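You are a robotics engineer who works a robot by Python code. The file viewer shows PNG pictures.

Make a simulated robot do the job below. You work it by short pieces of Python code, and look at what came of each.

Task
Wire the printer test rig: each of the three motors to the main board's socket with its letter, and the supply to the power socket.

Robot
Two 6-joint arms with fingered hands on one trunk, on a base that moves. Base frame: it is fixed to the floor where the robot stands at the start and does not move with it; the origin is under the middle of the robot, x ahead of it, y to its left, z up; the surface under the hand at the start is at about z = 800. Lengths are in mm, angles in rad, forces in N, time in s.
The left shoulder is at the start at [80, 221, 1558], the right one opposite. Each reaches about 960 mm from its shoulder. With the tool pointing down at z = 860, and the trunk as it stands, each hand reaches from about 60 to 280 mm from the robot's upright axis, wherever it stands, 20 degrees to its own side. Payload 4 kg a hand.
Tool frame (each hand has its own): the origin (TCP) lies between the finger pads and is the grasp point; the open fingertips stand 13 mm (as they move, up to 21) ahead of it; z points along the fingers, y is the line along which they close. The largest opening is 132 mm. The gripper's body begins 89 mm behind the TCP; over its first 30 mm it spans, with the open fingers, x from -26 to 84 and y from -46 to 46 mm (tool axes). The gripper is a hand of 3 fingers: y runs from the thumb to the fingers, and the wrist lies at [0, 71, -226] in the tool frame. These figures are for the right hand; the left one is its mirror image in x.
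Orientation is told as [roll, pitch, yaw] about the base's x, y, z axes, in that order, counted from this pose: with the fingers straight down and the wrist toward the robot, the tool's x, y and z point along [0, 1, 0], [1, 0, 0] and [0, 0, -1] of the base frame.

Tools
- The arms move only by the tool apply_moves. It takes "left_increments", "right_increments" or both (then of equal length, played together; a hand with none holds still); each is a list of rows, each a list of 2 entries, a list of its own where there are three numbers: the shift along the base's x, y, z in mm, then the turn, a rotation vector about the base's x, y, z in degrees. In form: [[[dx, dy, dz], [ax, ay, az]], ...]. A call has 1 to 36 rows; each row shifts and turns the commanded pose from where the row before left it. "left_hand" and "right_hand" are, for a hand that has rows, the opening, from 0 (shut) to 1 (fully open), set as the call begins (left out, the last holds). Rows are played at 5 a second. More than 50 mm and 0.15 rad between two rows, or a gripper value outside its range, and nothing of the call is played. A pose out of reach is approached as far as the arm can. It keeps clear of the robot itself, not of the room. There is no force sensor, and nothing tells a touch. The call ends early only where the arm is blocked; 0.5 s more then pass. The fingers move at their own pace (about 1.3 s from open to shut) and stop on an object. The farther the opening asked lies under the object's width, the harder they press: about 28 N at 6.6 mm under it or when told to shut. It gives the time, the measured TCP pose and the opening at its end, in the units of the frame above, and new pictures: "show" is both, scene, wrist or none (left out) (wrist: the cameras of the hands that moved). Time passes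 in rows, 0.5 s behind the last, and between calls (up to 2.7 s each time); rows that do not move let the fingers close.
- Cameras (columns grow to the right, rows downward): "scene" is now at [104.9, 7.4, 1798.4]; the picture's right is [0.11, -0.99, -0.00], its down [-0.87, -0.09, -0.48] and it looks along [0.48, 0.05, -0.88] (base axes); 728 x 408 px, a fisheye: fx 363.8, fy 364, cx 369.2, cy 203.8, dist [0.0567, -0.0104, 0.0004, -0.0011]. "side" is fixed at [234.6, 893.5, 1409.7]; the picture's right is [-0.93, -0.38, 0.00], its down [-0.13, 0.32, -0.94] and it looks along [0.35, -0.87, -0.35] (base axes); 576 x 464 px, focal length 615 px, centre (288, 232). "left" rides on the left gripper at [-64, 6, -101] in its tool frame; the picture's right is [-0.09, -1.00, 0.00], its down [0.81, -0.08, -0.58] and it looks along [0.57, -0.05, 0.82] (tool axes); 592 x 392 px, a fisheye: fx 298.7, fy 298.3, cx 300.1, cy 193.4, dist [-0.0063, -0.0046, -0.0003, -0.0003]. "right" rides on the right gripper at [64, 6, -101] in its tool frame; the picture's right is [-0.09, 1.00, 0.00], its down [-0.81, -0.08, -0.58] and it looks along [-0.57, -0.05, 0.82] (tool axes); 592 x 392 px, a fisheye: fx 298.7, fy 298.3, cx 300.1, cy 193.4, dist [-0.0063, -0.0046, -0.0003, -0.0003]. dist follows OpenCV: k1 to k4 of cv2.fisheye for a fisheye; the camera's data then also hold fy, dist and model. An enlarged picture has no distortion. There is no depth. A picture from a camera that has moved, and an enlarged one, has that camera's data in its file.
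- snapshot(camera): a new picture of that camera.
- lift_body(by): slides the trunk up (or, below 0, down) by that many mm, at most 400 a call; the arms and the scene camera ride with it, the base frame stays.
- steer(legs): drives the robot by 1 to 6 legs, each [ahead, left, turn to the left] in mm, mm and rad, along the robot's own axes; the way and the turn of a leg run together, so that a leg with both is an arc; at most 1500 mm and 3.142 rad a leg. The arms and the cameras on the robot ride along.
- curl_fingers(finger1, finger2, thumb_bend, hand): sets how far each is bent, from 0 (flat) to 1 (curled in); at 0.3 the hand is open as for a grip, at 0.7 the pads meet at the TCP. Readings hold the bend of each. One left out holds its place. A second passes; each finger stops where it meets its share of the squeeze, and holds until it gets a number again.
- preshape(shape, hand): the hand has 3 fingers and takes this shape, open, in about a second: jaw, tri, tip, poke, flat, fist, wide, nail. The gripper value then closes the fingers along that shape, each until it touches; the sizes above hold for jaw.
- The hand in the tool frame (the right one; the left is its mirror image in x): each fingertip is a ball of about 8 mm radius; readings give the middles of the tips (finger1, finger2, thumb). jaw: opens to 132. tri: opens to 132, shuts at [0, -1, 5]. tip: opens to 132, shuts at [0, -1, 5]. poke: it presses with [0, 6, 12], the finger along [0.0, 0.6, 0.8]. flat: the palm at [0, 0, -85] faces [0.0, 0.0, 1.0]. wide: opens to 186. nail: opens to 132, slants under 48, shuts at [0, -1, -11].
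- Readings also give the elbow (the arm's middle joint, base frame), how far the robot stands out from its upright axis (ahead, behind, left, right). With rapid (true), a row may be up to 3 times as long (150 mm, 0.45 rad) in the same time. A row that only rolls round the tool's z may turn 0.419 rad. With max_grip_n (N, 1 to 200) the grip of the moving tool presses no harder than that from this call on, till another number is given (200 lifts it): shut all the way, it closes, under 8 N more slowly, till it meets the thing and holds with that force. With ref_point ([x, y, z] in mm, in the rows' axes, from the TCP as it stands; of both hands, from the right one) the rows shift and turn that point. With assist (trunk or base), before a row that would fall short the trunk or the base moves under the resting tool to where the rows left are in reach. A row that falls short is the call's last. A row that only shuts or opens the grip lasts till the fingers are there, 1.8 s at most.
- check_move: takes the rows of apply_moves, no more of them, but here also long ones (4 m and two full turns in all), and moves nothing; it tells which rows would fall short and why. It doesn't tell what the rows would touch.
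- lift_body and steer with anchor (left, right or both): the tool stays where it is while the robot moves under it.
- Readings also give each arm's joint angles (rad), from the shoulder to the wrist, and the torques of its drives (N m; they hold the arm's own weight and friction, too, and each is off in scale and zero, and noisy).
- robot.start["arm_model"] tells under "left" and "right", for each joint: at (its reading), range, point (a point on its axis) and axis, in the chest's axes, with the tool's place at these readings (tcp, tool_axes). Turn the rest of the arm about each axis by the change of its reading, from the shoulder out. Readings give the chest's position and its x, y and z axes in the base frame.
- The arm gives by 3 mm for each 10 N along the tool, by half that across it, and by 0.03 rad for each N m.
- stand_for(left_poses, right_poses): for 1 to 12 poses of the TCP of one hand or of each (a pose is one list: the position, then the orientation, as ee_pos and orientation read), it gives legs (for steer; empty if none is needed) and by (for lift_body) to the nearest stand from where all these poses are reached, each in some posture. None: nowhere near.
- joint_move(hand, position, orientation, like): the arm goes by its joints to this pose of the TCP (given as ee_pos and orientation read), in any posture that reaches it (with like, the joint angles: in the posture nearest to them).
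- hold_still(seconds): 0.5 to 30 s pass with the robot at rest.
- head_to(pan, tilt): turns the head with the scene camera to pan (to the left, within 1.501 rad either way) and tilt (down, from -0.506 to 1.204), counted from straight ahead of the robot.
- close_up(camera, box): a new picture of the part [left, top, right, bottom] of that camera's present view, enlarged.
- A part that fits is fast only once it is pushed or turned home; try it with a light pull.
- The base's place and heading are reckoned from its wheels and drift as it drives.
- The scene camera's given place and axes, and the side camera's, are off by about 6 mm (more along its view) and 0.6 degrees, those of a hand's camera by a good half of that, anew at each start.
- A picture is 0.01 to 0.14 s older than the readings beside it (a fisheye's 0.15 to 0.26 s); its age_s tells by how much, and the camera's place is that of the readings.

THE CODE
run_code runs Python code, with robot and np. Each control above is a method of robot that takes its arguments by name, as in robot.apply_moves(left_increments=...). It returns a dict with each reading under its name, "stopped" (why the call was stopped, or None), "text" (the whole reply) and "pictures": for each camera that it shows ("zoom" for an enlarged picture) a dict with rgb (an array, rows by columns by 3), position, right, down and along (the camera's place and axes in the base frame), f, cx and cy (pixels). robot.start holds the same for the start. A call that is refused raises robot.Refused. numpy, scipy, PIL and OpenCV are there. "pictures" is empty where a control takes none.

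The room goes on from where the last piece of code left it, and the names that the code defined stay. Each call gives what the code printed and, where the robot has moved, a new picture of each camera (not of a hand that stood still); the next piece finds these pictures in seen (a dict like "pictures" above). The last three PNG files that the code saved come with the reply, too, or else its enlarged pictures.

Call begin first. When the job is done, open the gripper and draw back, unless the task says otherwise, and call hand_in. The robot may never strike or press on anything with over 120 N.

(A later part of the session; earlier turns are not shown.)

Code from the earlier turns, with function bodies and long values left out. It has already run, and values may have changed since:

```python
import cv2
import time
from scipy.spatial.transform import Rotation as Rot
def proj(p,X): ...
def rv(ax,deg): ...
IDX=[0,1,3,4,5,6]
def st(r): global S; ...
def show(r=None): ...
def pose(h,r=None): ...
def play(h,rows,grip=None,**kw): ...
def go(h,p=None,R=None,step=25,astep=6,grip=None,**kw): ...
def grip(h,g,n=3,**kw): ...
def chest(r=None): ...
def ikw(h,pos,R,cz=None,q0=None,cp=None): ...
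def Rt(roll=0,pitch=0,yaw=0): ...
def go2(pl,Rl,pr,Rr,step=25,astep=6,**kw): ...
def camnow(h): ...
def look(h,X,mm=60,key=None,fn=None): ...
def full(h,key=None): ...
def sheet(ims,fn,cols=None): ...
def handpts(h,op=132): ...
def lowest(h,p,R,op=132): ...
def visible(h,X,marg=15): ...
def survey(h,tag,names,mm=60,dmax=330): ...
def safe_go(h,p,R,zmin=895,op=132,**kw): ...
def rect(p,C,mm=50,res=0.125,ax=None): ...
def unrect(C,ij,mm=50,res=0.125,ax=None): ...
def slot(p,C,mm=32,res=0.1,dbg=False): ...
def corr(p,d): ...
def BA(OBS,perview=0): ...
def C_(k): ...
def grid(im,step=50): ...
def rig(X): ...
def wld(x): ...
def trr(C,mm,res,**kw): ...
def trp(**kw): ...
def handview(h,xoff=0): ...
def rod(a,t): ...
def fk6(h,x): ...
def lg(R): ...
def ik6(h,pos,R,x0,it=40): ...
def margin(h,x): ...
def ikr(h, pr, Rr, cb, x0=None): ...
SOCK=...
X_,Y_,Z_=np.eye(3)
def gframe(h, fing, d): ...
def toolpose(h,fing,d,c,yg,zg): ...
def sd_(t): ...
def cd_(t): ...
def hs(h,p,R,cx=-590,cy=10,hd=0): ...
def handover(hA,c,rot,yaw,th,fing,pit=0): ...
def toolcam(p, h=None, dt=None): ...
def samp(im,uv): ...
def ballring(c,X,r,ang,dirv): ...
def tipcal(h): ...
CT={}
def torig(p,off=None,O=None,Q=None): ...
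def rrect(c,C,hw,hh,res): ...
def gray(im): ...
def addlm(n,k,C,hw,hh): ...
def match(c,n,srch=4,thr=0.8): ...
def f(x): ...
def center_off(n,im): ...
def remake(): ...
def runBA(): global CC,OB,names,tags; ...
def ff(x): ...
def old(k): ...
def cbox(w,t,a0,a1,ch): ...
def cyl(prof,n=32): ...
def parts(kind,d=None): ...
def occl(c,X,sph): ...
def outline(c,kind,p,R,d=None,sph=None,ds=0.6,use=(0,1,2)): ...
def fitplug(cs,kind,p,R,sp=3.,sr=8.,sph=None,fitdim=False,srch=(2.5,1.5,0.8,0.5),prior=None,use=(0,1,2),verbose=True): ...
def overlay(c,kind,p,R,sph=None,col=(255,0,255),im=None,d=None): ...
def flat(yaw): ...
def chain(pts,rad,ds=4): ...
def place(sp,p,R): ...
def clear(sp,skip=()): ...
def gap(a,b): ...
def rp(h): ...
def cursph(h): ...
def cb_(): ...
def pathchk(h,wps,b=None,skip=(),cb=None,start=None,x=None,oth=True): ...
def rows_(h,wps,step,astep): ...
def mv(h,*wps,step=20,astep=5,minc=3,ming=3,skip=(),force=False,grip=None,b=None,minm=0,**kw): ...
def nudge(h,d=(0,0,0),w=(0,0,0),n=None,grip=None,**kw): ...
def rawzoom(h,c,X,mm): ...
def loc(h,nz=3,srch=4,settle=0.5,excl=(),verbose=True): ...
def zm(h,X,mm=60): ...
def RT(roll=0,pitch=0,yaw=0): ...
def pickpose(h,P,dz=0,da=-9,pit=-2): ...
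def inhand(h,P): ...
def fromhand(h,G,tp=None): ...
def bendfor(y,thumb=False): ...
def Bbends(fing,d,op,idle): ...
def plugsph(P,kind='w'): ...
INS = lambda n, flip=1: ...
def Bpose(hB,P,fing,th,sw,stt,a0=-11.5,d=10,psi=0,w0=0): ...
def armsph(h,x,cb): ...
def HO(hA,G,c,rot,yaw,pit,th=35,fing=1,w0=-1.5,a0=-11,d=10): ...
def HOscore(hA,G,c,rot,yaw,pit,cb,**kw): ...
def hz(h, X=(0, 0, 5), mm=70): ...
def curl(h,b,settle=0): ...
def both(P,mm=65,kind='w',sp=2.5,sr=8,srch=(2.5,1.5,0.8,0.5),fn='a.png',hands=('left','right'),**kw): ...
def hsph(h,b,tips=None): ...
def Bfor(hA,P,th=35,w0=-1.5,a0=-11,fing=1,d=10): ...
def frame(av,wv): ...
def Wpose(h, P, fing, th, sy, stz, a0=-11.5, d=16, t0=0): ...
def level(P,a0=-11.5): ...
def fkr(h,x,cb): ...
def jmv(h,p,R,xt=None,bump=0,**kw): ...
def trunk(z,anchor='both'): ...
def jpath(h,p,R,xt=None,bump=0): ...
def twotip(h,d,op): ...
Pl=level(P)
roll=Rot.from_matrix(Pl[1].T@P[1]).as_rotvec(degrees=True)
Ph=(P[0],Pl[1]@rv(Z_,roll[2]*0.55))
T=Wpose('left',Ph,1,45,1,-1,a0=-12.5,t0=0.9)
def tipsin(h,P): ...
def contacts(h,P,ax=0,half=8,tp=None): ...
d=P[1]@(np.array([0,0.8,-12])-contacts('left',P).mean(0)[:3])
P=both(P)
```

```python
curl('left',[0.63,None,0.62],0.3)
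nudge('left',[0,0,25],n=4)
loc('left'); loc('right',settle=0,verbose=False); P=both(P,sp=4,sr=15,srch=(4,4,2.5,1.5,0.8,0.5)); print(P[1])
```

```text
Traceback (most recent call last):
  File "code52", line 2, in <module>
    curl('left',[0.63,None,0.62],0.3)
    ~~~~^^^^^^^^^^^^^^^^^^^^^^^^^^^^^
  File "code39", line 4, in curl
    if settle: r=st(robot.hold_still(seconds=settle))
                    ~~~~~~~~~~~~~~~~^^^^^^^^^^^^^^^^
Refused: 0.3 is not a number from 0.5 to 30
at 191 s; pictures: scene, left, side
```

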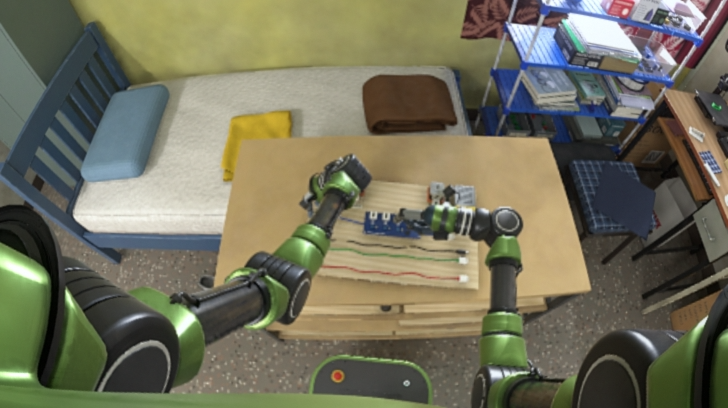

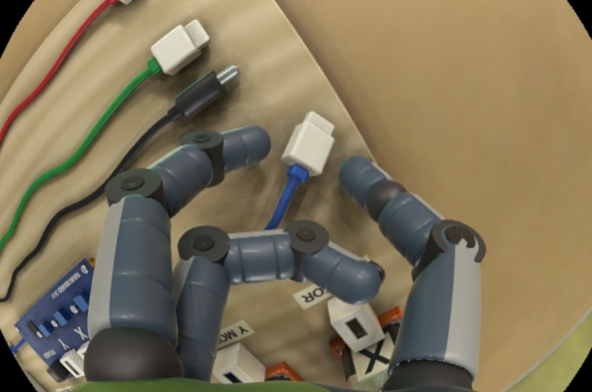

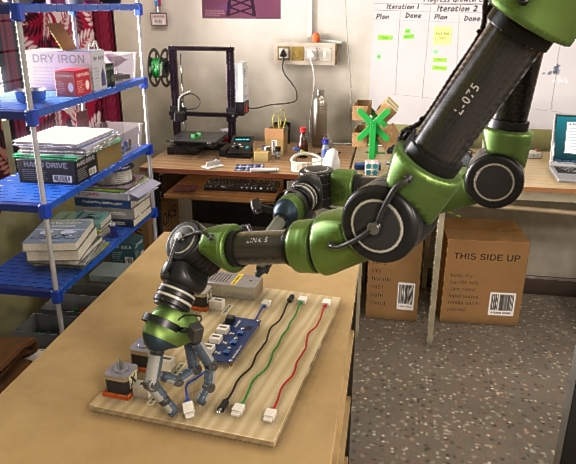

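```python
nudge('left',[0,0,22],n=4)
loc('left'); loc('right',settle=0,verbose=False); P=both(P,sp=4,sr=15,srch=(4,4,2.5,1.5,0.8,0.5)); print(P[1])
print(Rot.from_matrix(level(P)[1].T@P[1]).as_rotvec(degrees=True))
def gframe(h,fing,d):
    if fing==0: return np.array([0,0,5.]),np.eye(3)
    s=(1 if h=='right' else -1)*(1 if fing==1 else -1)
    L=d+15.6; dy=np.sqrt(L*L-144-1); y=np.array([12*s,dy,1.0])/L; z=Z_-y*y[2]; z/=np.linalg.norm(z)
    return np.array([6.*s,-0.4,4.8]),np.array([np.cross(y,z),y,z]).T
for th in [45,55,65]:
  for a0 in [-12.5,-14]:
    for t0 in [1,2,3]:
        T=Wpose('left',P,1,th,1,-1,a0=a0,t0=t0); print(th,a0,t0,clear(place(hsph('left',Bbends(1,16,1,1)),*T)),contacts('left',P,tp=T)[:,:3].ravel())
```

```text
loc left [-32.12 192.18 849.1 ] off [0.66 0.2  0.42] sd [0.13 0.57 0.31] vs read [0.61 0.11 1.61] n 5 res 0.21
fit n 271 inl 0.83 p [-41.34 207.16 817.72] w [-0.877, -0.422, 0.229] a [-0.479, 0.757, -0.443] 
[[-0.88 -0.01 -0.48]
 [-0.42  0.5   0.76]
 [ 0.23  0.87 -0.44]]
[-0.   -0.   14.78]
45 -12.5 1 (-2.3, 'rig') [ 15.5    1.08 -12.41 -16.3    1.2  -12.42]
45 -12.5 2 (-1.9, 'rig') [ 15.5    2.08 -12.41 -16.3    2.2  -12.42]
45 -12.5 3 (-1.0, 'rig') [ 15.5    3.08 -12.41 -16.3    3.2  -12.42]
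45 -14 1 (-2.1, 'rig') [ 15.5    1.08 -13.91 -16.3    1.2  -13.92]
45 -14 2 (-1.2, 'rig') [ 15.5    2.08 -13.91 -16.3    2.2  -13.92]
45 -14 3 (-0.3, 'rig') [ 15.5    3.08 -13.91 -16.3    3.2  -13.92]
55 -12.5 1 (-2.3, 'rig') [ 15.5    1.06 -12.39 -16.3    1.19 -12.38]
55 -12.5 2 (-2.2, 'rig') [ 15.5    2.06 -12.39 -16.3    2.19 -12.38]
55 -12.5 3 (-1.3, 'rig') [ 15.5    3.06 -12.39 -16.3    3.19 -12.38]
55 -14 1 (-2.3, 'rig') [ 15.5    1.06 -13.89 -16.3    1.19 -13.88]
55 -14 2 (-1.5, 'rig') [ 15.5    2.06 -13.89 -16.3    2.19 -13.88]
55 -14 3 (-0.6, 'rig') [ 15.5    3.06 -13.89 -16.3    3.19 -13.88]
65 -12.5 1 (-2.3, 'rig') [ 15.5    1.04 -12.38 -16.3    1.16 -12.35]
65 -12.5 2 (-2.2, 'rig') [ 15.5    2.04 -12.38 -16.3    2.16 -12.35]
65 -12.5 3 (-1.4, 'rig') [ 15.5    3.04 -12.38 -16.3    3.16 -12.35]
65 -14 1 (-2.3, 'rig') [ 15.5    1.04 -13.88 -16.3    1.16 -13.85]
65 -14 2 (-1.6, 'rig') [ 15.5    2.04 -13.88 -16.3    2.16 -13.85]
65 -14 3 (-0.7, 'rig') [ 15.5    3.04 -13.88 -16.3    3.16 -13.85]
at 193 s; pictures: scene, left, side, a.png
```

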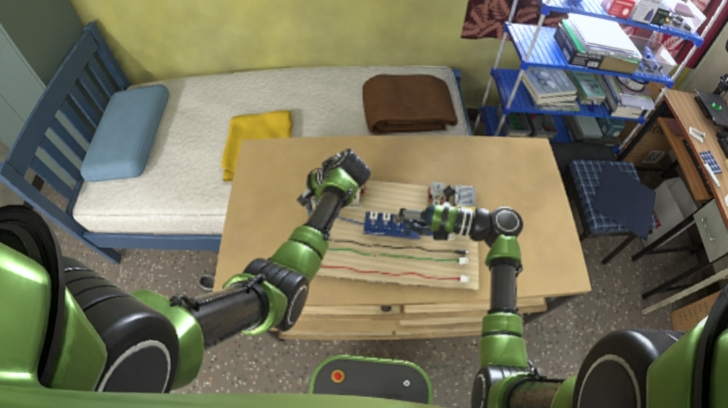

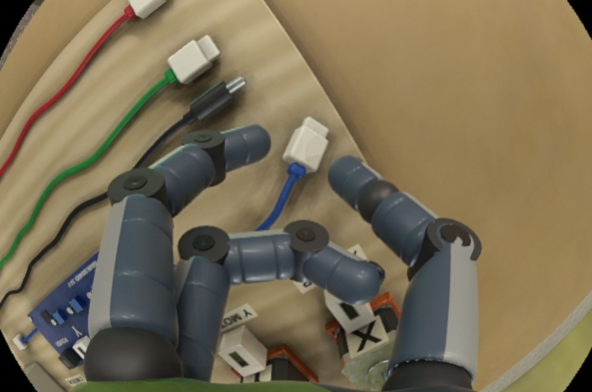

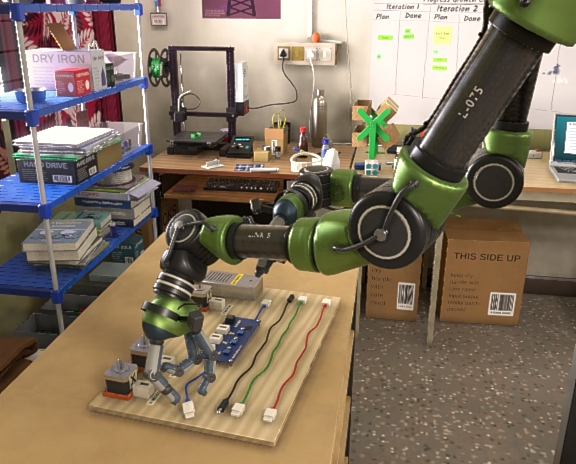

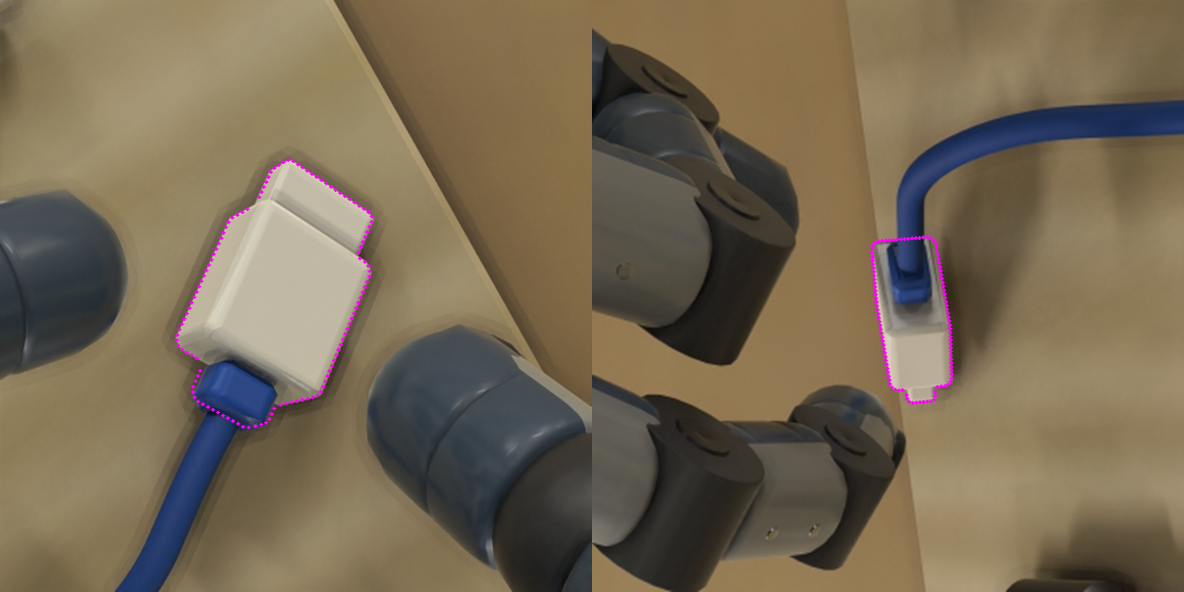

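```python
def cmask(im,col):
    f=im.astype(np.float32)+1; r,g,b=f[...,0],f[...,1],f[...,2]; s=r+g+b
    if col=='b': m=(b/s>0.47)&(b>35)
    elif col=='g': m=(g/s>0.5)&(g>35)
    elif col=='r': m=(r/s>0.55)&(g/r<0.33)&(r>50)
    else: m=(s<170)&(np.abs(r-b)<14)
    return m.astype(np.uint8)
def trace(cs,col,X,dirv,n=30,ds=5,sph=None):
    DT=[]
    for c in cs:
        m=cmask(c['rgb'],col); DT.append(cv2.GaussianBlur(cv2.distanceTransform(m,cv2.DIST_L2,5)-cv2.distanceTransform(1-m,cv2.DIST_L2,5),(0,0),1))
    X=np.array(X,float); d=np.array(dirv,float)/np.linalg.norm(dirv); out=[X]; u=np.arange(-4,4.01,0.2); U,W=[a.ravel() for a in np.meshgrid(u,u)]
    for k in range(n):
        e1=np.cross(d,Z_ if abs(d[2])<0.9 else X_); e1/=np.linalg.norm(e1); e2=np.cross(d,e1); Q=X+d*ds+U[:,None]*e1+W[:,None]*e2; sc=-0.03*(U**2+W**2)-np.maximum(0,814-Q[:,2])*3; nv=0
        for c,dt in zip(cs,DT):
            uv=proj(c,X+d*ds); H,Wd=dt.shape
            if not(5<uv[0]<Wd-5 and 5<uv[1]<H-5) or occl(c,(X+d*ds)[None],sph)[0]: continue
            pix=np.linalg.norm(X-c['position'])/c['f']; sc=sc+np.clip(samp(dt,proj(c,Q))*pix,-3,2.3); nv+=1
        if nv==0: break
        Xn=Q[sc.argmax()]; dn=(Xn-X)/np.linalg.norm(Xn-X); d=dn*0.8+d*0.2; d/=np.linalg.norm(d); X=X+dn*ds; out.append(X)
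    return np.array(out)
def drawpts(c,X,col=(255,0,255),im=None,r=2):
    im=c['rgb'].copy() if im is None else im
    for u in np.atleast_2d(proj(c,X)): cv2.circle(im,(int(u[0]),int(u[1])),r,col,-1)
    return im
def allsph(): return np.vstack([cursph('left'),cursph('right')])
def rigside():
    return None
cs=[zm('left',[-28,170,830],130),zm('right',[-28,150,830],170)]
CB=trace(cs,'b',P[0]-23.2*P[1][:,2],-P[1][:,2],n=18,sph=allsph()); print(CB)
sheet([drawpts(c,CB) for c in cs],'a.png')
```

```text
[[-30.21 189.59 828.  ]
 [-28.12 185.53 830.03]
 [-25.78 181.62 832.1 ]
 [-23.44 177.62 833.98]
 [-20.8  173.49 834.96]
 [-18.39 169.33 833.6 ]
 [-16.4  165.19 831.61]
 [-15.39 161.04 829.01]
 [-14.93 156.69 826.59]
 [-14.87 152.06 824.7 ]
 [-15.09 147.56 822.53]
 [-15.64 143.07 820.4 ]
 [-15.91 138.56 818.27]
 [-16.21 134.05 816.13]
 [-16.32 129.45 814.18]
 [-16.68 124.46 814.04]
 [-17.19 119.49 814.12]
 [-17.66 114.52 814.48]
 [-18.14 109.55 814.76]]
at 193 s; pictures: a.png
```

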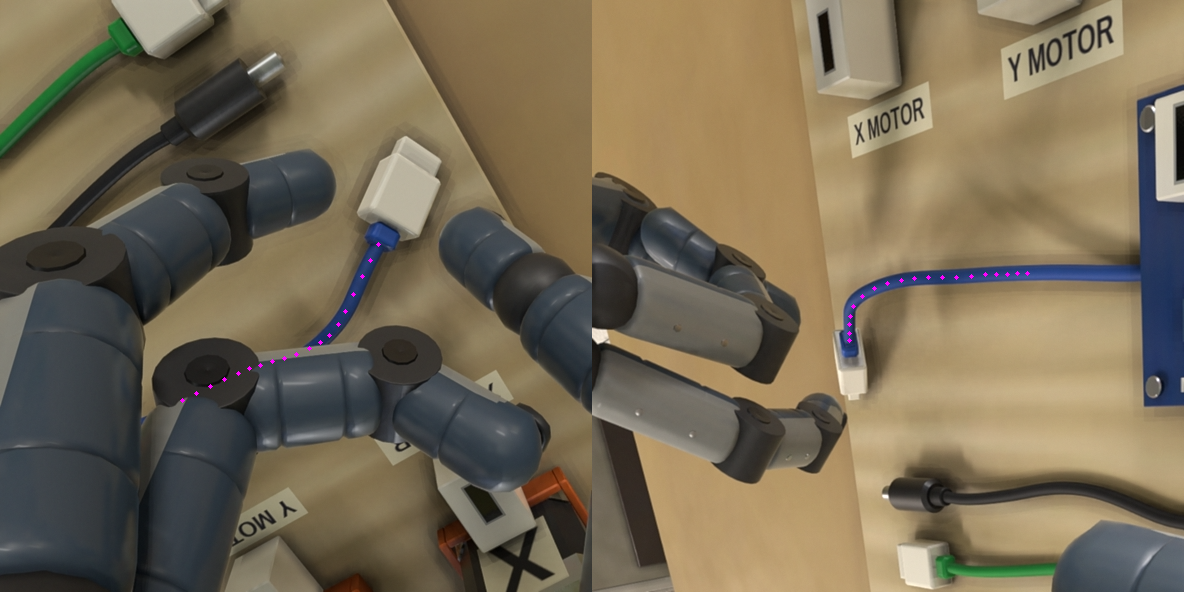

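```python
Pl=level(P); Xc=CB[2]*0.6+CB[3]*0.4; print(Xc,(Xc-P[0])@P[1])
w,t_,a=Pl[1].T; T=toolpose('left',1,4.2,Xc,w,cd_(45)*a-sd_(45)*t_)
curl('left',Bbends(1,4.2,6,1.0))
mv('left',(T[0]+[0,0,15],T[1]),(T[0]+[0,0,0],T[1]),step=6,minc=2)
loc('left'); loc('right',settle=0,verbose=False); print(T[0]-rp('left')[0])
def settle_to(h,T,tol=0.35,n=3,**kw):
    for i in range(n):
        p,R=rp(h); e=T[0]-p; w=Rot.from_matrix(T[1]@R.T).as_rotvec(degrees=True)
        if np.abs(e).max()<tol and np.linalg.norm(w)<0.7: break
        nudge(h,e,w,n=2); loc(h,verbose=False,**kw)
    print('settled',h,T[0]-rp(h)[0])
settle_to('left',T)
nudge('left',n=1,max_grip_n=12)
curl('left',[0.75,None,0.75],0.5); loc('left',settle=0); loc('right',settle=0,verbose=False); P=both(P,mm=90); print(tipsin('left',P),S['left_opening'])
```

```text
[-24.85 180.02 832.85] [  0.43  -0.64 -35.17]
curl left [0.66, 1.0, 0.67] [[-11.2, 14.3, 4.9], [12.1, -22.1, -44.0], [1.0, -14.8, 4.0]]
mv left margin 0.426 clear (9.3, 'rig') gap 63.2 err [-0.64 -1.61 -1.14] 0.3
loc left [-17.98 176.43 835.74] off [ 0.61 -0.47  1.02] sd [0.05 0.16 0.14] vs read [1.25 1.27 1.25] n 17 res 0.28
[-0.53  0.23 -0.11]
settled left [-0.02 -0.83 -0.56]
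curl left [0.71, 1.0, 0.72] [[-12.5, 6.4, 1.9], [12.1, -22.1, -44.0], [0.6, -5.8, 2.4]]
loc left [-18.57 177.85 836.1 ] off [0.31 0.71 0.95] sd [0.07 0.21 0.19] vs read [1.36 0.9  2.21] n 15 res 0.24
fit n 150 inl 0.85 p [-40.71 205.82 818.24] w [-0.856, -0.517, -0.017] a [-0.437, 0.74, -0.511] 
[[  7.78   0.66 -35.2 ]
 [-32.5   27.92 -68.8 ]
 [ -9.16  -1.78 -35.11]] 1.9
at 202 s; pictures: scene, left, side, a.png
```

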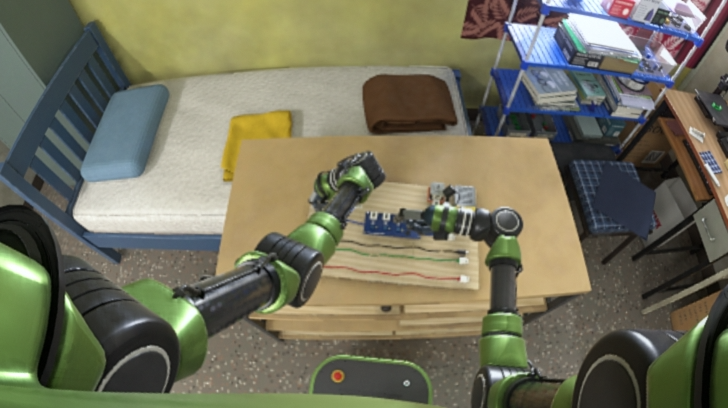

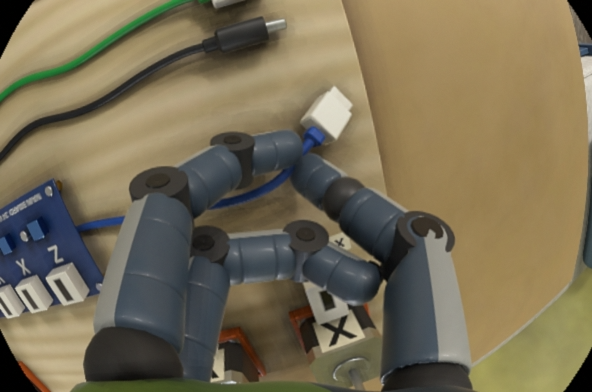

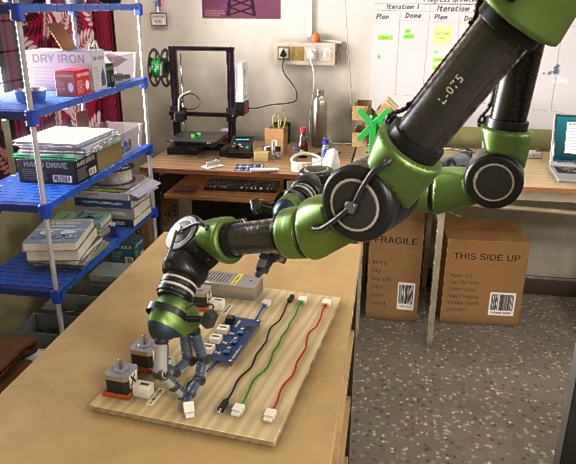

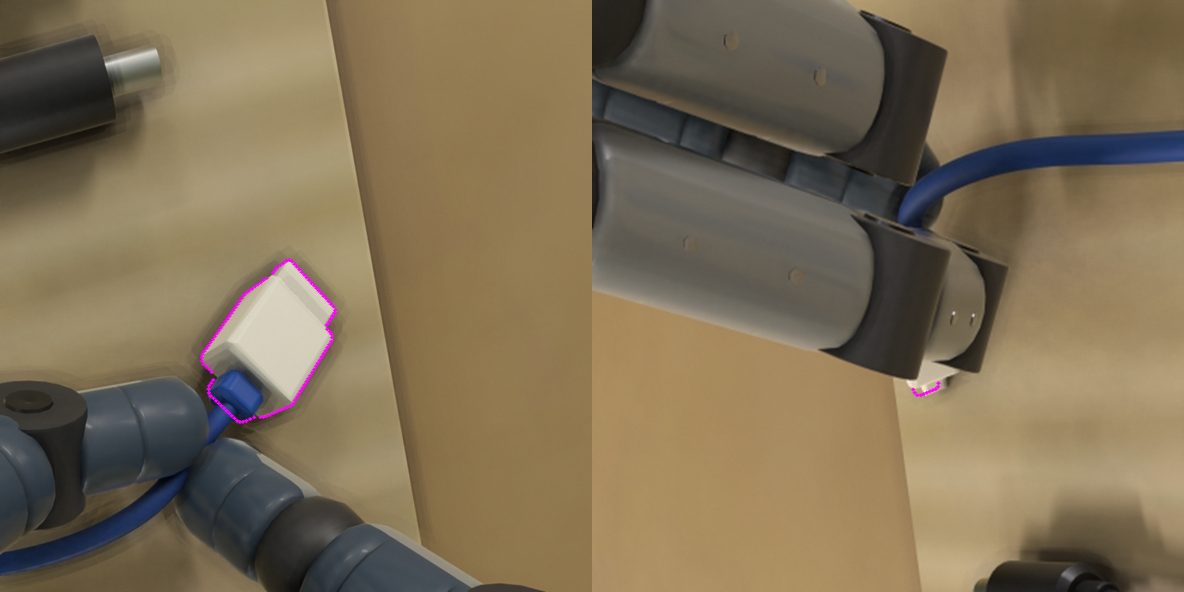

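```python
G=inhand('left',P)
def toolfor(G,P): 
    R=P[1]@G[1].T; return P[0]-R@G[0],R
def tiltframe(yaw,dip,roll=0):
    R=flat(yaw); return rv(R[:,0],dip)@R@rv(Z_,roll)
print(tiltframe(120,30).round(2),P[1].round(2))
Pt=(np.array([-25,200,832.]),tiltframe(100,75)); T=toolfor(G,Pt)
p0,R0_=rp('left'); print(pathchk('left',[(p0+[0,0,12],R0_),T]))
mv('left',(p0+[0,0,12],R0_),T,step=8,astep=4); print(S['left_fingertips'])
loc('left'); loc('right',settle=0,verbose=False); P=both(fromhand('left',G),mm=90,sp=5,sr=15,srch=(5,4,2.5,1.5,0.8,0.5))
def gdiff(G,G2): return (G2[0]-G[0])@G[1],Rot.from_matrix(G[1].T@G2[1]).as_rotvec(degrees=True)
print(gdiff(G,inhand('left',P)))
```

```text
[[-0.87 -0.25 -0.43]
 [-0.5   0.43  0.75]
 [ 0.    0.87 -0.5 ]] [[-0.86 -0.28 -0.44]
 [-0.52  0.43  0.74]
 [-0.02  0.86 -0.51]]
(0.43, (17.9, 'rig'), 64.1, array([ 0.05,  0.12,  1.46, -0.08, -1.13, -2.24]))
mv left margin 0.43 clear (17.9, 'rig') gap 64.1 err [-0.83 -0.82 -2.25] 0.6
[[-12.5, 6.4, 1.9], [12.1, -22.1, -44.0], [0.6, -5.8, 2.4]]
loc left [-17.72 187.63 867.14] off [2.19 0.87 0.43] sd [0.44 0.75 0.57] vs read [ 1.13  0.13 -0.15] n 3 res 0.28
fit n 232 inl 0.59 p [-23.93 196.   830.95] w [-1.0, 0.013, -0.028] a [0.03, 0.118, -0.993] 
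(array([-0.24, -2.9 , -2.12]), array([ 7.91, -3.77, 10.03]))
at 206 s; pictures: scene, left, side, a.png
```

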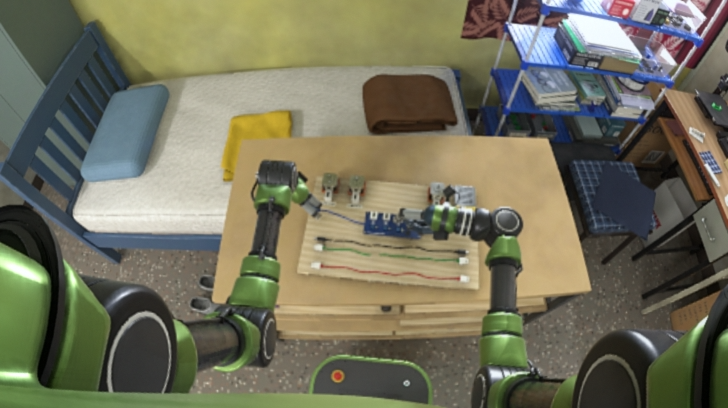

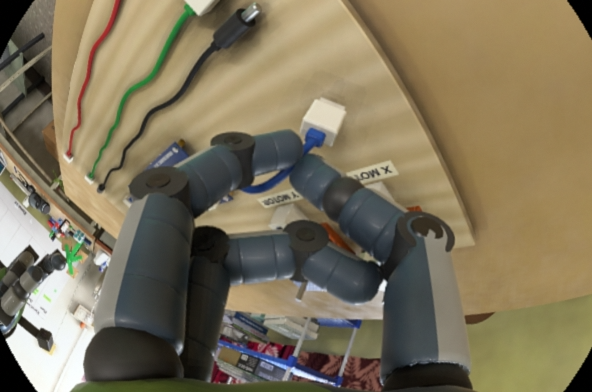

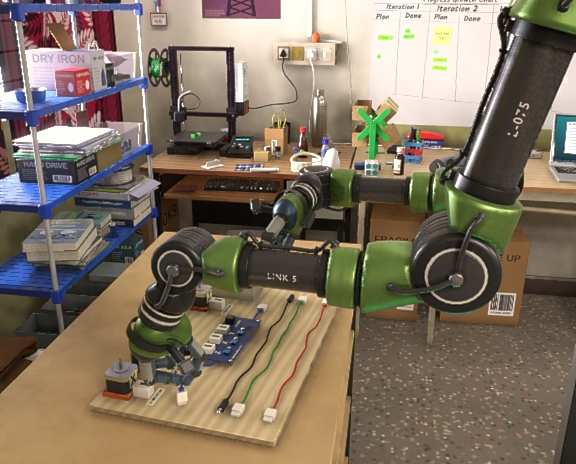

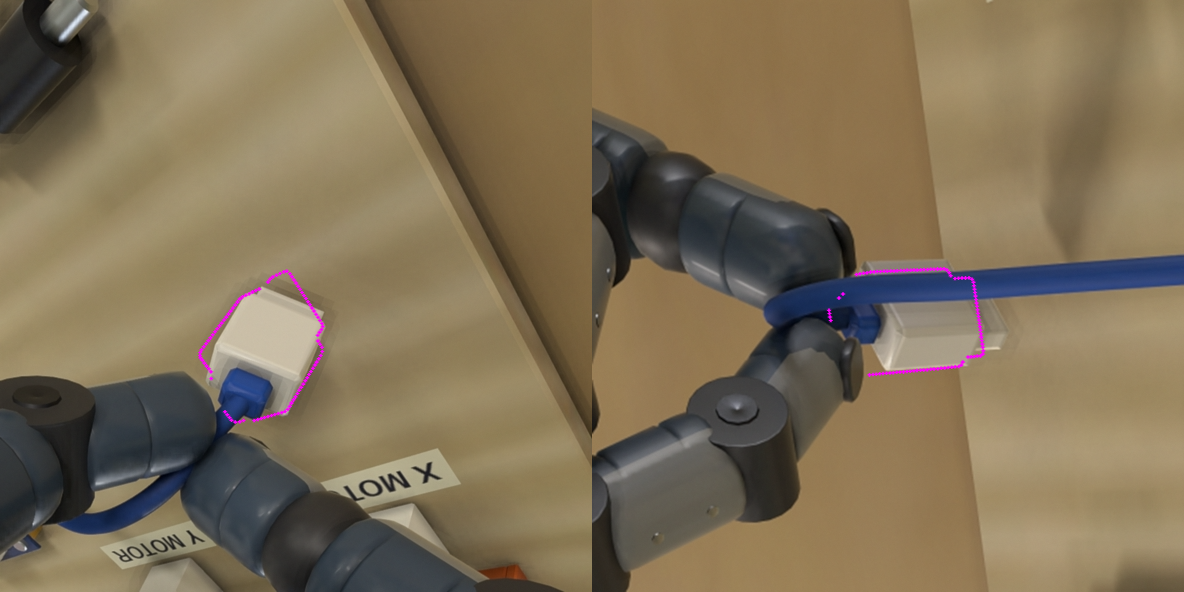

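```python
def edgescore(cs,ims,kind,p,R,sph,tol=0.35):
    tot=0;n=0
    for c,im in zip(cs,ims):
        o,pix=outline(c,kind,p,R,None,sph)
        if len(o)==0: continue
        t=np.arange(-2,2.1,1.0)*tol/2/pix; e=0.25/pix
        s1=samp(im,o[None,:,4:6]+(t[:,None,None]+e)*o[None,:,6:8]); s0=samp(im,o[None,:,4:6]+(t[:,None,None]-e)*o[None,:,6:8])
        g=np.linalg.norm(s1-s0,axis=2).max(0); tot+=np.minimum(g/0.2,1).sum(); n+=len(g)
    return tot/(n+15)
def multifit(cs,kind,P,sph,dp=4,dr=15,n=1500,keep=6,sp=5,sr=15,seed=0,**kw):
    rng=np.random.default_rng(seed); ims=[np.log(cv2.GaussianBlur(c['rgb'].astype(np.float32),(0,0),1.0)+25) for c in cs]
    dp=np.ones(3)*dp; dr=np.ones(3)*dr
    def pert(P,a,b):
        Q=Rot.from_rotvec(np.radians(rng.normal(size=3)*b)).as_matrix(); c=P[0]-8*P[1][:,2]; R=Q@P[1]; return c+rng.normal(size=3)*a+8*R[:,2],R
    # region score: whiteness (or darkness) inside the body against a rim outside
    res=[]
    for k in range(keep*3):
        Q=P if k==0 else pert(P,dp*0.7,dr*0.7)
        try: Q=fitplug(cs,kind,*Q,sp=sp,sr=sr,sph=sph,srch=(3,2,1.2,0.7,0.5),verbose=False,**kw)
        except Exception as e: continue
        res.append((edgescore(cs,ims,kind,*Q,sph),Q))
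    res.sort(key=lambda r:-r[0])
    for k in range(keep):
        Q=pert(res[0][1],np.minimum(dp,0.8),np.minimum(dr,5))
        try: Q=fitplug(cs,kind,*Q,sp=sp,sr=sr,sph=sph,srch=(1.5,0.8,0.5,0.4),verbose=False,**kw)
        except Exception as e: continue
        res.append((edgescore(cs,ims,kind,*Q,sph),Q)); res.sort(key=lambda r:-r[0])
    Q=res[0][1]; print('multifit',[round(r[0],2) for r in res[:6]],'p',Q[0],'w',Q[1][:,0].round(3).tolist(),'a',Q[1][:,2].round(3).tolist(),'spread',np.std([r[1][0] for r in res[:4]],axis=0))
    return Q
def meas(P,mm=70,kind='w',hands=('left','right'),fn='a.png',cs=None,**kw):
    ctr=P[0]-8*P[1][:,2]; cs=cs or [zm(h,ctr,mm) for h in hands]; sph=allsph()
    Q=multifit(cs,kind,P,sph,**kw); meas.cs=cs; meas.ims=[overlay(c,kind,*Q,sph=sph) for c in cs]
    if fn: sheet(meas.ims,fn)
    return Q
t0=time.time(); P=meas(P); print(time.time()-t0); print(gdiff(G,inhand('left',P)),tipsin('left',P))
```

```text
multifit [np.float32(0.82), np.float32(0.82), np.float32(0.82), np.float32(0.81), np.float32(0.81), np.float32(0.8)] p [-22.92 193.5  828.82] w [-0.808, -0.589, 0.011] a [0.014, -0.037, -0.999] spread [0.04 0.03 0.01]
12.766931772232056
(array([-0.82, -5.98, -0.73]), array([ 16.68,   3.26, -26.2 ])) [[  8.98   0.39 -35.01]
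 [-34.77  -2.99 -74.63]
 [ -5.18  -9.19 -34.03]]
at 206 s; pictures: a.png
```

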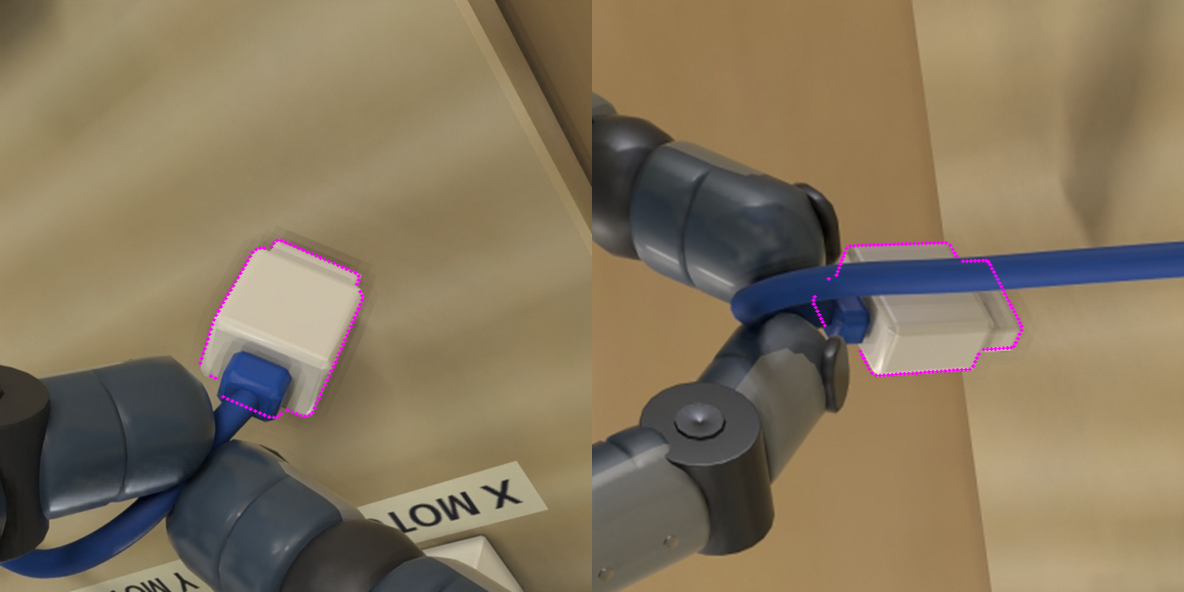

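```python
G=inhand('left',P)
def ins(n,dz=0,flip=1,dx=0,dy=0,yaw=0): return SOCK[n]+[dx,dy,dz],rv(Z_,yaw)@INS(n,flip)[1]
T1=toolfor(G,ins('bZ',20,dy=75,dx=-5,yaw=15)); T2=toolfor(G,ins('bZ',15)); print(T2,pathchk('left',[T1,T2]),clear(place(hsph('left',S['left_bend']),*toolfor(G,ins('bZ',0)))))
p0,R0_=rp('left'); mv('left',(p0+[0,0,15],R0_),T1,step=10,astep=4); print(S['left_fingertips'])
loc('left'); loc('right',settle=0,verbose=False); P=meas(fromhand('left',G),mm=90); print(gdiff(G,inhand('left',P)))
```

```text
(array([  0.34,  26.71, 885.05]), array([[ 0.23, -0.94, -0.25],
       [-0.93, -0.15, -0.32],
       [ 0.27,  0.31, -0.91]])) (0.401, (37.9, 'bZ'), 68.9, array([-0.26,  0.33,  1.23,  0.05, -1.11, -2.6 ])) (22.9, 'bZ')
mv left margin 0.541 clear (47.6, 'rig') gap 117.7 err [-0.4  -0.56 -0.06] 0.3
[[-11.9, 6.2, 2.8], [12.1, -22.1, -44.0], [-0.3, -6.5, 1.9]]
loc left [ -1.53 102.3  890.83] off [ 0.16 -0.23 -0.14] sd [0.05 0.04 0.09] vs read [1.32 0.53 0.94] n 16 res 0.17
multifit [np.float32(0.8), np.float32(0.8), np.float32(0.8), np.float32(0.8), np.float32(0.8), np.float32(0.8)] p [ -4.65 111.09 852.96] w [-0.775, -0.632, -0.015] a [0.019, 0.0, -1.0] spread [0.   0.01 0.  ]
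(array([ 0.37, -0.1 , -0.09]), array([  0.71,  -1.  , -24.08]))
at 209 s; pictures: scene, left, side, a.png
```

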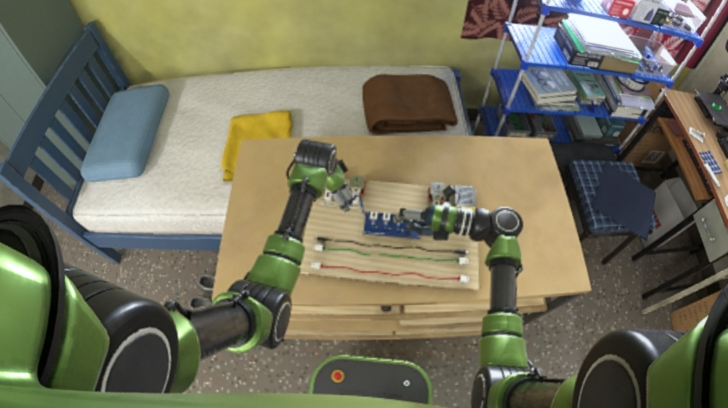

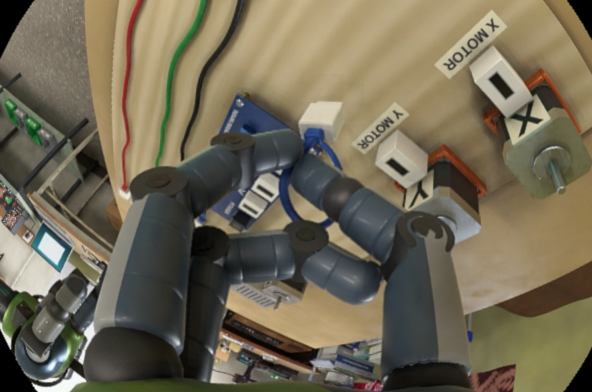

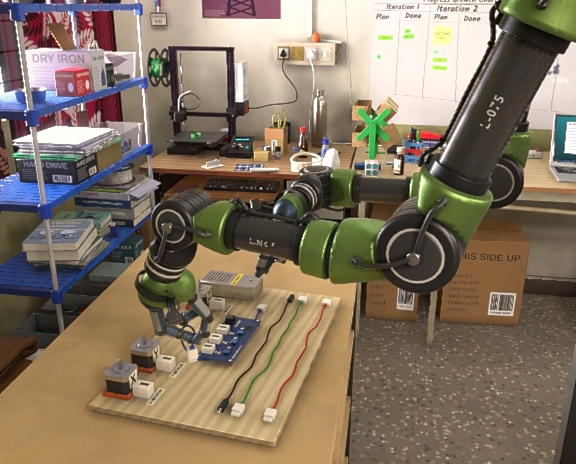

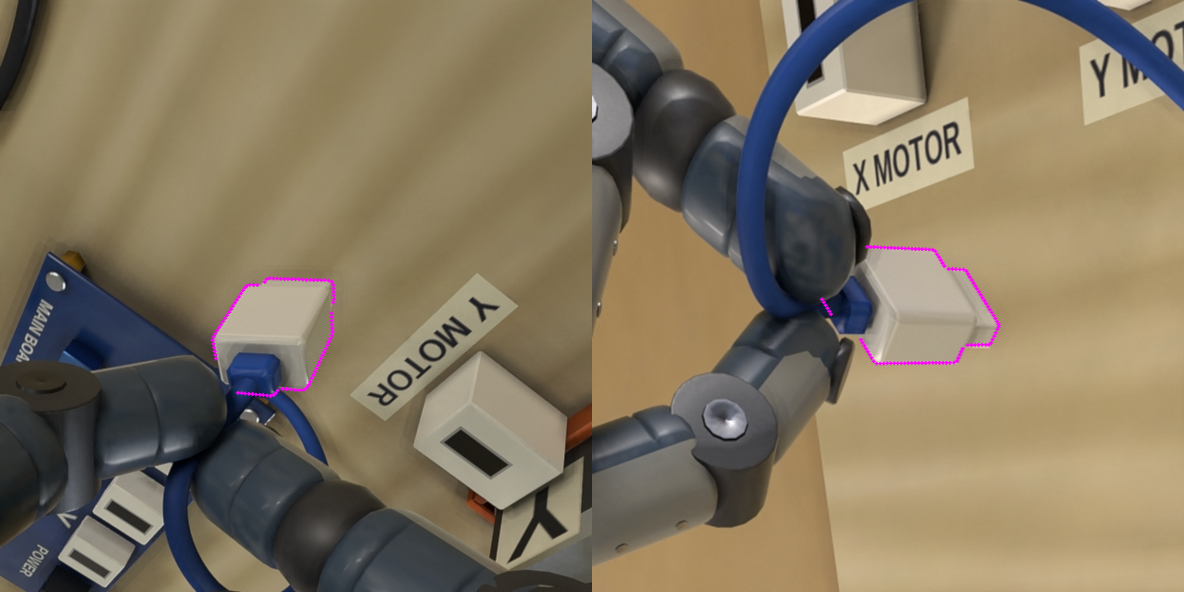

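```python
def Gpose(h,P,fing,th,phi,sy,a0=-11.5,d=None,kind='w'):
    # approach tilted th from the plug's axis toward the direction phi (0:+w, 90:+t); pinch across the other
    p,R=P; w,t,a=R.T; u=cd_(phi)*w+sd_(phi)*t; v=np.cross(a,u)
    d=d or (12 if kind=='k' else (10 if phi%180==0 else 16))
    return toolpose(h,fing,d,p+a*a0,sy*v,cd_(th)*a+sd_(th)*u)+(d,)
def search(h,P,n,kind='w',ths=(40,50,60,70),phis=(0,90,180,270),flips=(1,-1),osp=None,czs=None,opts=((1,1.0),(2,1.0),(2,0.3)),ming=1,minc=1,minm=0.12,yaws=(0,),a0=-11.5):
    cb=cb_(); out=[]; czs=czs or [cb[2]]
    for fing,idle in opts:
      for phi in phis:
        for sy in [1,-1]:
          for th in ths:
            p,R,d=Gpose(h,P,fing,th,phi,sy,kind=kind,a0=a0); sp=hsph(h,Bbends(fing,d,4,idle)); c1=clear(place(sp,p,R))
            g=min(gap(osp,place(sp,p-R[:,2]*k,R)) for k in [0,10,25]) if osp is not None else 99
            if c1[0]<minc or g<ming: continue
            for fl in flips:
              for yw in yaws:
                p2,R2,_=Gpose(h,ins(n,0,fl,yaw=yw),fing,th,phi,sy,kind=kind,a0=a0); c2=clear(place(hsph(h,Bbends(fing,d,2,idle)),p2,R2))
                if c2[0]<minc: continue
                best=None
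                for z in czs:
                    c_=np.r_[cb[:2],z,cb[3]]; x1,m1=ikr(h,p,R,c_); x2,m2=ikr(h,p2,R2,c_,x1 if m1>0 else None)
                    if best is None or min(m1,m2)>best[0]: best=(min(m1,m2),z,x1,x2)
                if best[0]>minm: out.append(1); print(h,'f',fing,idle,'phi',phi,'sy',sy,'th',th,'fl',fl,yw,'gap %.1f'%g,c1,c2,'m %.2f z %d'%best[:2],best[2],best[3],'zg',R2[:,2],'cam',(R2@CT[h]).round(0))
search('right',P,'bZ',osp=cursph('left'))
```

```text
at 209 s; pictures: none, as the robot has not moved
```

```python
search('right',P,'bZ',osp=cursph('left'),ming=-8,ths=(50,60,70,80),minc=0)
print(cursph('left')[[0,24,50,75]].round(0)); t,R=rp('left'); print(t,R)
```

```text
right f 1 1.0 phi 180 sy 1 th 50 fl 1 0 gap -0.1 (34.9, 'bZ') (3.8, 'bX') m 0.81 z 1493 [-0.44  0.13  1.11  1.51 -0.79  0.56] [-0.63  0.04  1.17  0.43  0.09  1.93] zg [ 0.77 -0.04 -0.64] cam [-48. -32. 103.]
right f 2 1.0 phi 180 sy 1 th 70 fl 1 0 gap -6.5 (38.5, 'rig') (2.7, 'bZ') m 0.80 z 1493 [-0.44  0.13  1.1   1.09 -0.86 -0.13] [-0.63  0.04  1.15  0.25 -0.22  1.14] zg [ 0.94 -0.04 -0.34] cam [-75.  24.  88.]
right f 2 1.0 phi 180 sy 1 th 80 fl 1 0 gap 0.2 (30.1, 'rig') (2.7, 'bZ') m 0.65 z 1493 [-0.43  0.14  0.95  1.4  -0.79 -0.53] [-0.66  0.07  0.99  0.38  0.07  0.93] zg [ 0.98 -0.04 -0.17] cam [-89.  24.  74.]
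right f 2 1.0 phi 180 sy -1 th 50 fl 1 0 gap -2.0 (37.8, 'mY') (4.0, 'bZ') m 0.58 z 1493 [-0.7   0.09  1.15 -1.58 -0.59 -0.58] [-0.82  0.25  0.88 -1.37 -1.32 -0.39] zg [ 0.77  0.04 -0.64] cam [-114.  -24.   21.]
right f 2 1.0 phi 180 sy -1 th 60 fl 1 0 gap -0.7 (27.9, 'rig') (3.9, 'bZ') m 0.36 z 1493 [-0.7   0.1   1.02 -2.   -0.65 -0.08] [-0.86  0.31  0.66 -1.53 -1.38 -0.09] zg [ 0.87  0.04 -0.5 ] cam [-116.  -24.    1.]
right f 2 0.3 phi 180 sy 1 th 50 fl 1 0 gap -1.0 (37.1, 'mYs') (2.9, 'bZ') m 0.86 z 1493 [-0.47  0.2   1.2   0.73 -1.14  0.39] [-0.56  0.09  1.29  0.38 -0.71  1.19] zg [ 0.77 -0.04 -0.64] cam [-41.  24. 109.]
right f 2 0.3 phi 180 sy 1 th 60 fl 1 0 gap 0.1 (39.5, 'mY') (2.8, 'bZ') m 0.88 z 1493 [-0.45  0.15  1.18  0.87 -0.99  0.17] [-0.6   0.05  1.25  0.32 -0.47  1.15] zg [ 0.87 -0.04 -0.5 ] cam [-59.  24. 100.]
right f 2 0.3 phi 180 sy 1 th 70 fl 1 0 gap 0.5 (38.5, 'rig') (2.7, 'bZ') m 0.80 z 1493 [-0.44  0.13  1.1   1.09 -0.86 -0.13] [-0.63  0.04  1.15  0.25 -0.22  1.14] zg [ 0.94 -0.04 -0.34] cam [-75.  24.  88.]
right f 2 0.3 phi 180 sy 1 th 80 fl 1 0 gap 1.0 (30.1, 'rig') (2.7, 'bZ') m 0.65 z 1493 [-0.43  0.14  0.95  1.4  -0.79 -0.53] [-0.66  0.07  0.99  0.38  0.07  0.93] zg [ 0.98 -0.04 -0.17] cam [-89.  24.  74.]
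[[-20. 134. 977.  10.]
 [-13. 109. 887.   8.]
 [ 39. 147. 962.  12.]
 [ -4. 134. 996.  27.]]
[ -1.53 102.3  890.83] [[ 0.47 -0.87 -0.16]
 [-0.84 -0.39 -0.37]
 [ 0.26  0.31 -0.91]]
at 209 s; pictures: none, as the robot has not moved
```

```python
search('right',P,'bZ',osp=cursph('left'),ming=0,ths=(30,35,40,45,50,55,60),minc=0,a0=-9.5,phis=(180,),flips=(1,))
loc('left',settle=0.5,verbose=False); loc('right',settle=0,verbose=False)
cs=[zm('left',[10,85,870],170),zm('right',[10,85,870],170),torig(look('scene',wld([10,85,870]),170))]
sheet([cv2.resize(c['rgb'],(520,520)) for c in cs],'a.png')
```

```text
right f 1 1.0 phi 180 sy 1 th 50 fl 1 0 gap 1.0 (33.2, 'bZ') (1.8, 'bX') m 0.80 z 1493 [-0.44  0.13  1.1   1.51 -0.79  0.55] [-0.63  0.04  1.16  0.4   0.1   1.96] zg [ 0.77 -0.04 -0.64] cam [-48. -32. 103.]
right f 2 1.0 phi 180 sy -1 th 60 fl 1 0 gap 0.5 (25.9, 'rig') (2.2, 'bZ') m 0.34 z 1493 [-0.7   0.11  1.01 -2.01 -0.66 -0.06] [-0.86  0.32  0.64 -1.54 -1.38 -0.08] zg [ 0.87  0.04 -0.5 ] cam [-116.  -24.    1.]
right f 2 0.3 phi 180 sy 1 th 55 fl 1 0 gap 0.9 (37.9, 'mY') (1.1, 'bZ') m 0.89 z 1493 [-0.46  0.18  1.19  0.8  -1.06  0.28] [-0.58  0.06  1.27  0.35 -0.59  1.17] zg [ 0.82 -0.04 -0.57] cam [-50.  24. 105.]
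right f 2 0.3 phi 180 sy 1 th 60 fl 1 0 gap 1.3 (38.1, 'mY') (1.1, 'bZ') m 0.87 z 1493 [-0.45  0.15  1.17  0.87 -0.99  0.16] [-0.6   0.05  1.24  0.33 -0.47  1.15] zg [ 0.87 -0.04 -0.5 ] cam [-59.  24. 100.]
at 210 s; pictures: scene, side, a.png
```

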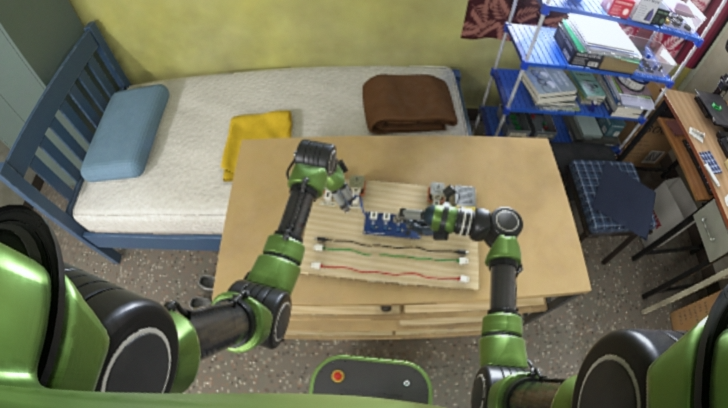

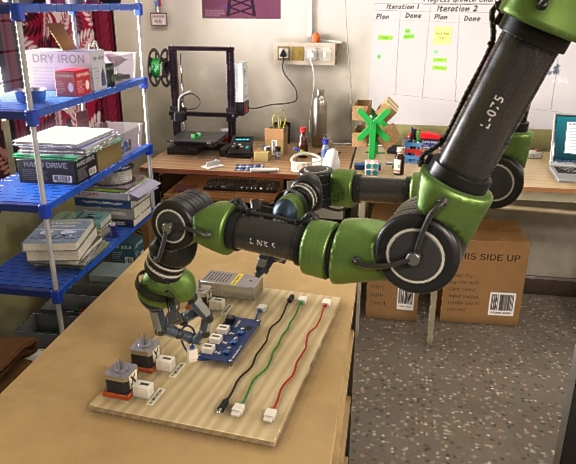

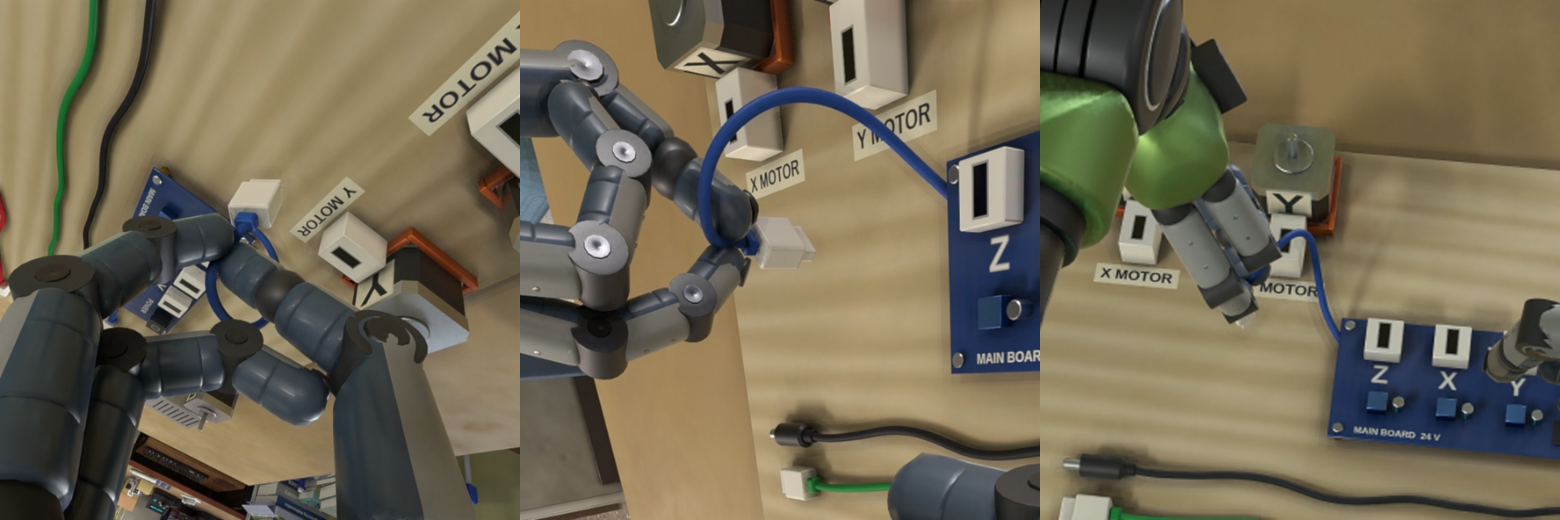

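```python
def shape2(h,d,op,idle=0.25):
    if S[h+'_bend'][1]>0.8:
        curl(h,[idle,0.55,0.4])
        for _ in range(6):
            if S[h+'_bend'][1]<0.6: break
            st(robot.hold_still(seconds=0.6))
    b=Bbends(2,d,op,idle); curl(h,b)
    for _ in range(4):
        if np.abs(np.array(S[h+'_bend'])-b).max()<0.016: break
        st(robot.hold_still(seconds=0.6))
shape2('right',10,5)
B=Gpose('right',P,2,58,180,1,a0=-10)[:2]
jmv('right',B[0]-B[1][:,2]*80,B[1],xt=[-0.45,0.15,1.17,0.87,-0.99,0.16]); mv('right',(B[0]-B[1][:,2]*35,B[1]))
loc('left'); loc('right',settle=0); P=meas(P,mm=80,dp=1.5,dr=6,keep=3)
```

```text
curl right [0.31, 0.68, 0.4] [[12.2, 71.7, 5.1], [-11.7, 18.4, -3.8], [0.2, -58.6, 4.4]]
curl right [0.25, 0.65, 0.65] [[12.2, 79.3, 1.8], [-12.5, 15.9, 5.5], [-0.5, -17.2, 3.9]]
mv right margin 0.541 clear (72.4, 'chips') gap 30.9 err [-1.14 -1.71 -1.75] 0.1
mv right margin 0.869 clear (54.6, 'bZ') gap 8.9 err [-1.47  0.55  0.78] 0.1
loc left [ -1.69 102.39 890.84] off [-0.11 -0.3  -0.16] sd [0.06 0.04 0.12] vs read [1.04 0.43 0.85] n 14 res 0.14
loc right [-31.36  96.2  889.27] off [ 0.55  0.01 -0.15] sd [0.1  0.06 0.13] vs read [1.61 1.   0.07] n 11 res 0.25
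multifit [np.float32(0.82), np.float32(0.82), np.float32(0.82), np.float32(0.82), np.float32(0.82), np.float32(0.82)] p [ -5.11 111.2  852.7 ] w [-0.747, -0.664, -0.002] a [-0.016, 0.02, -1.0] spread [0.1  0.13 0.01]
at 218 s; pictures: scene, right, side, a.png
```

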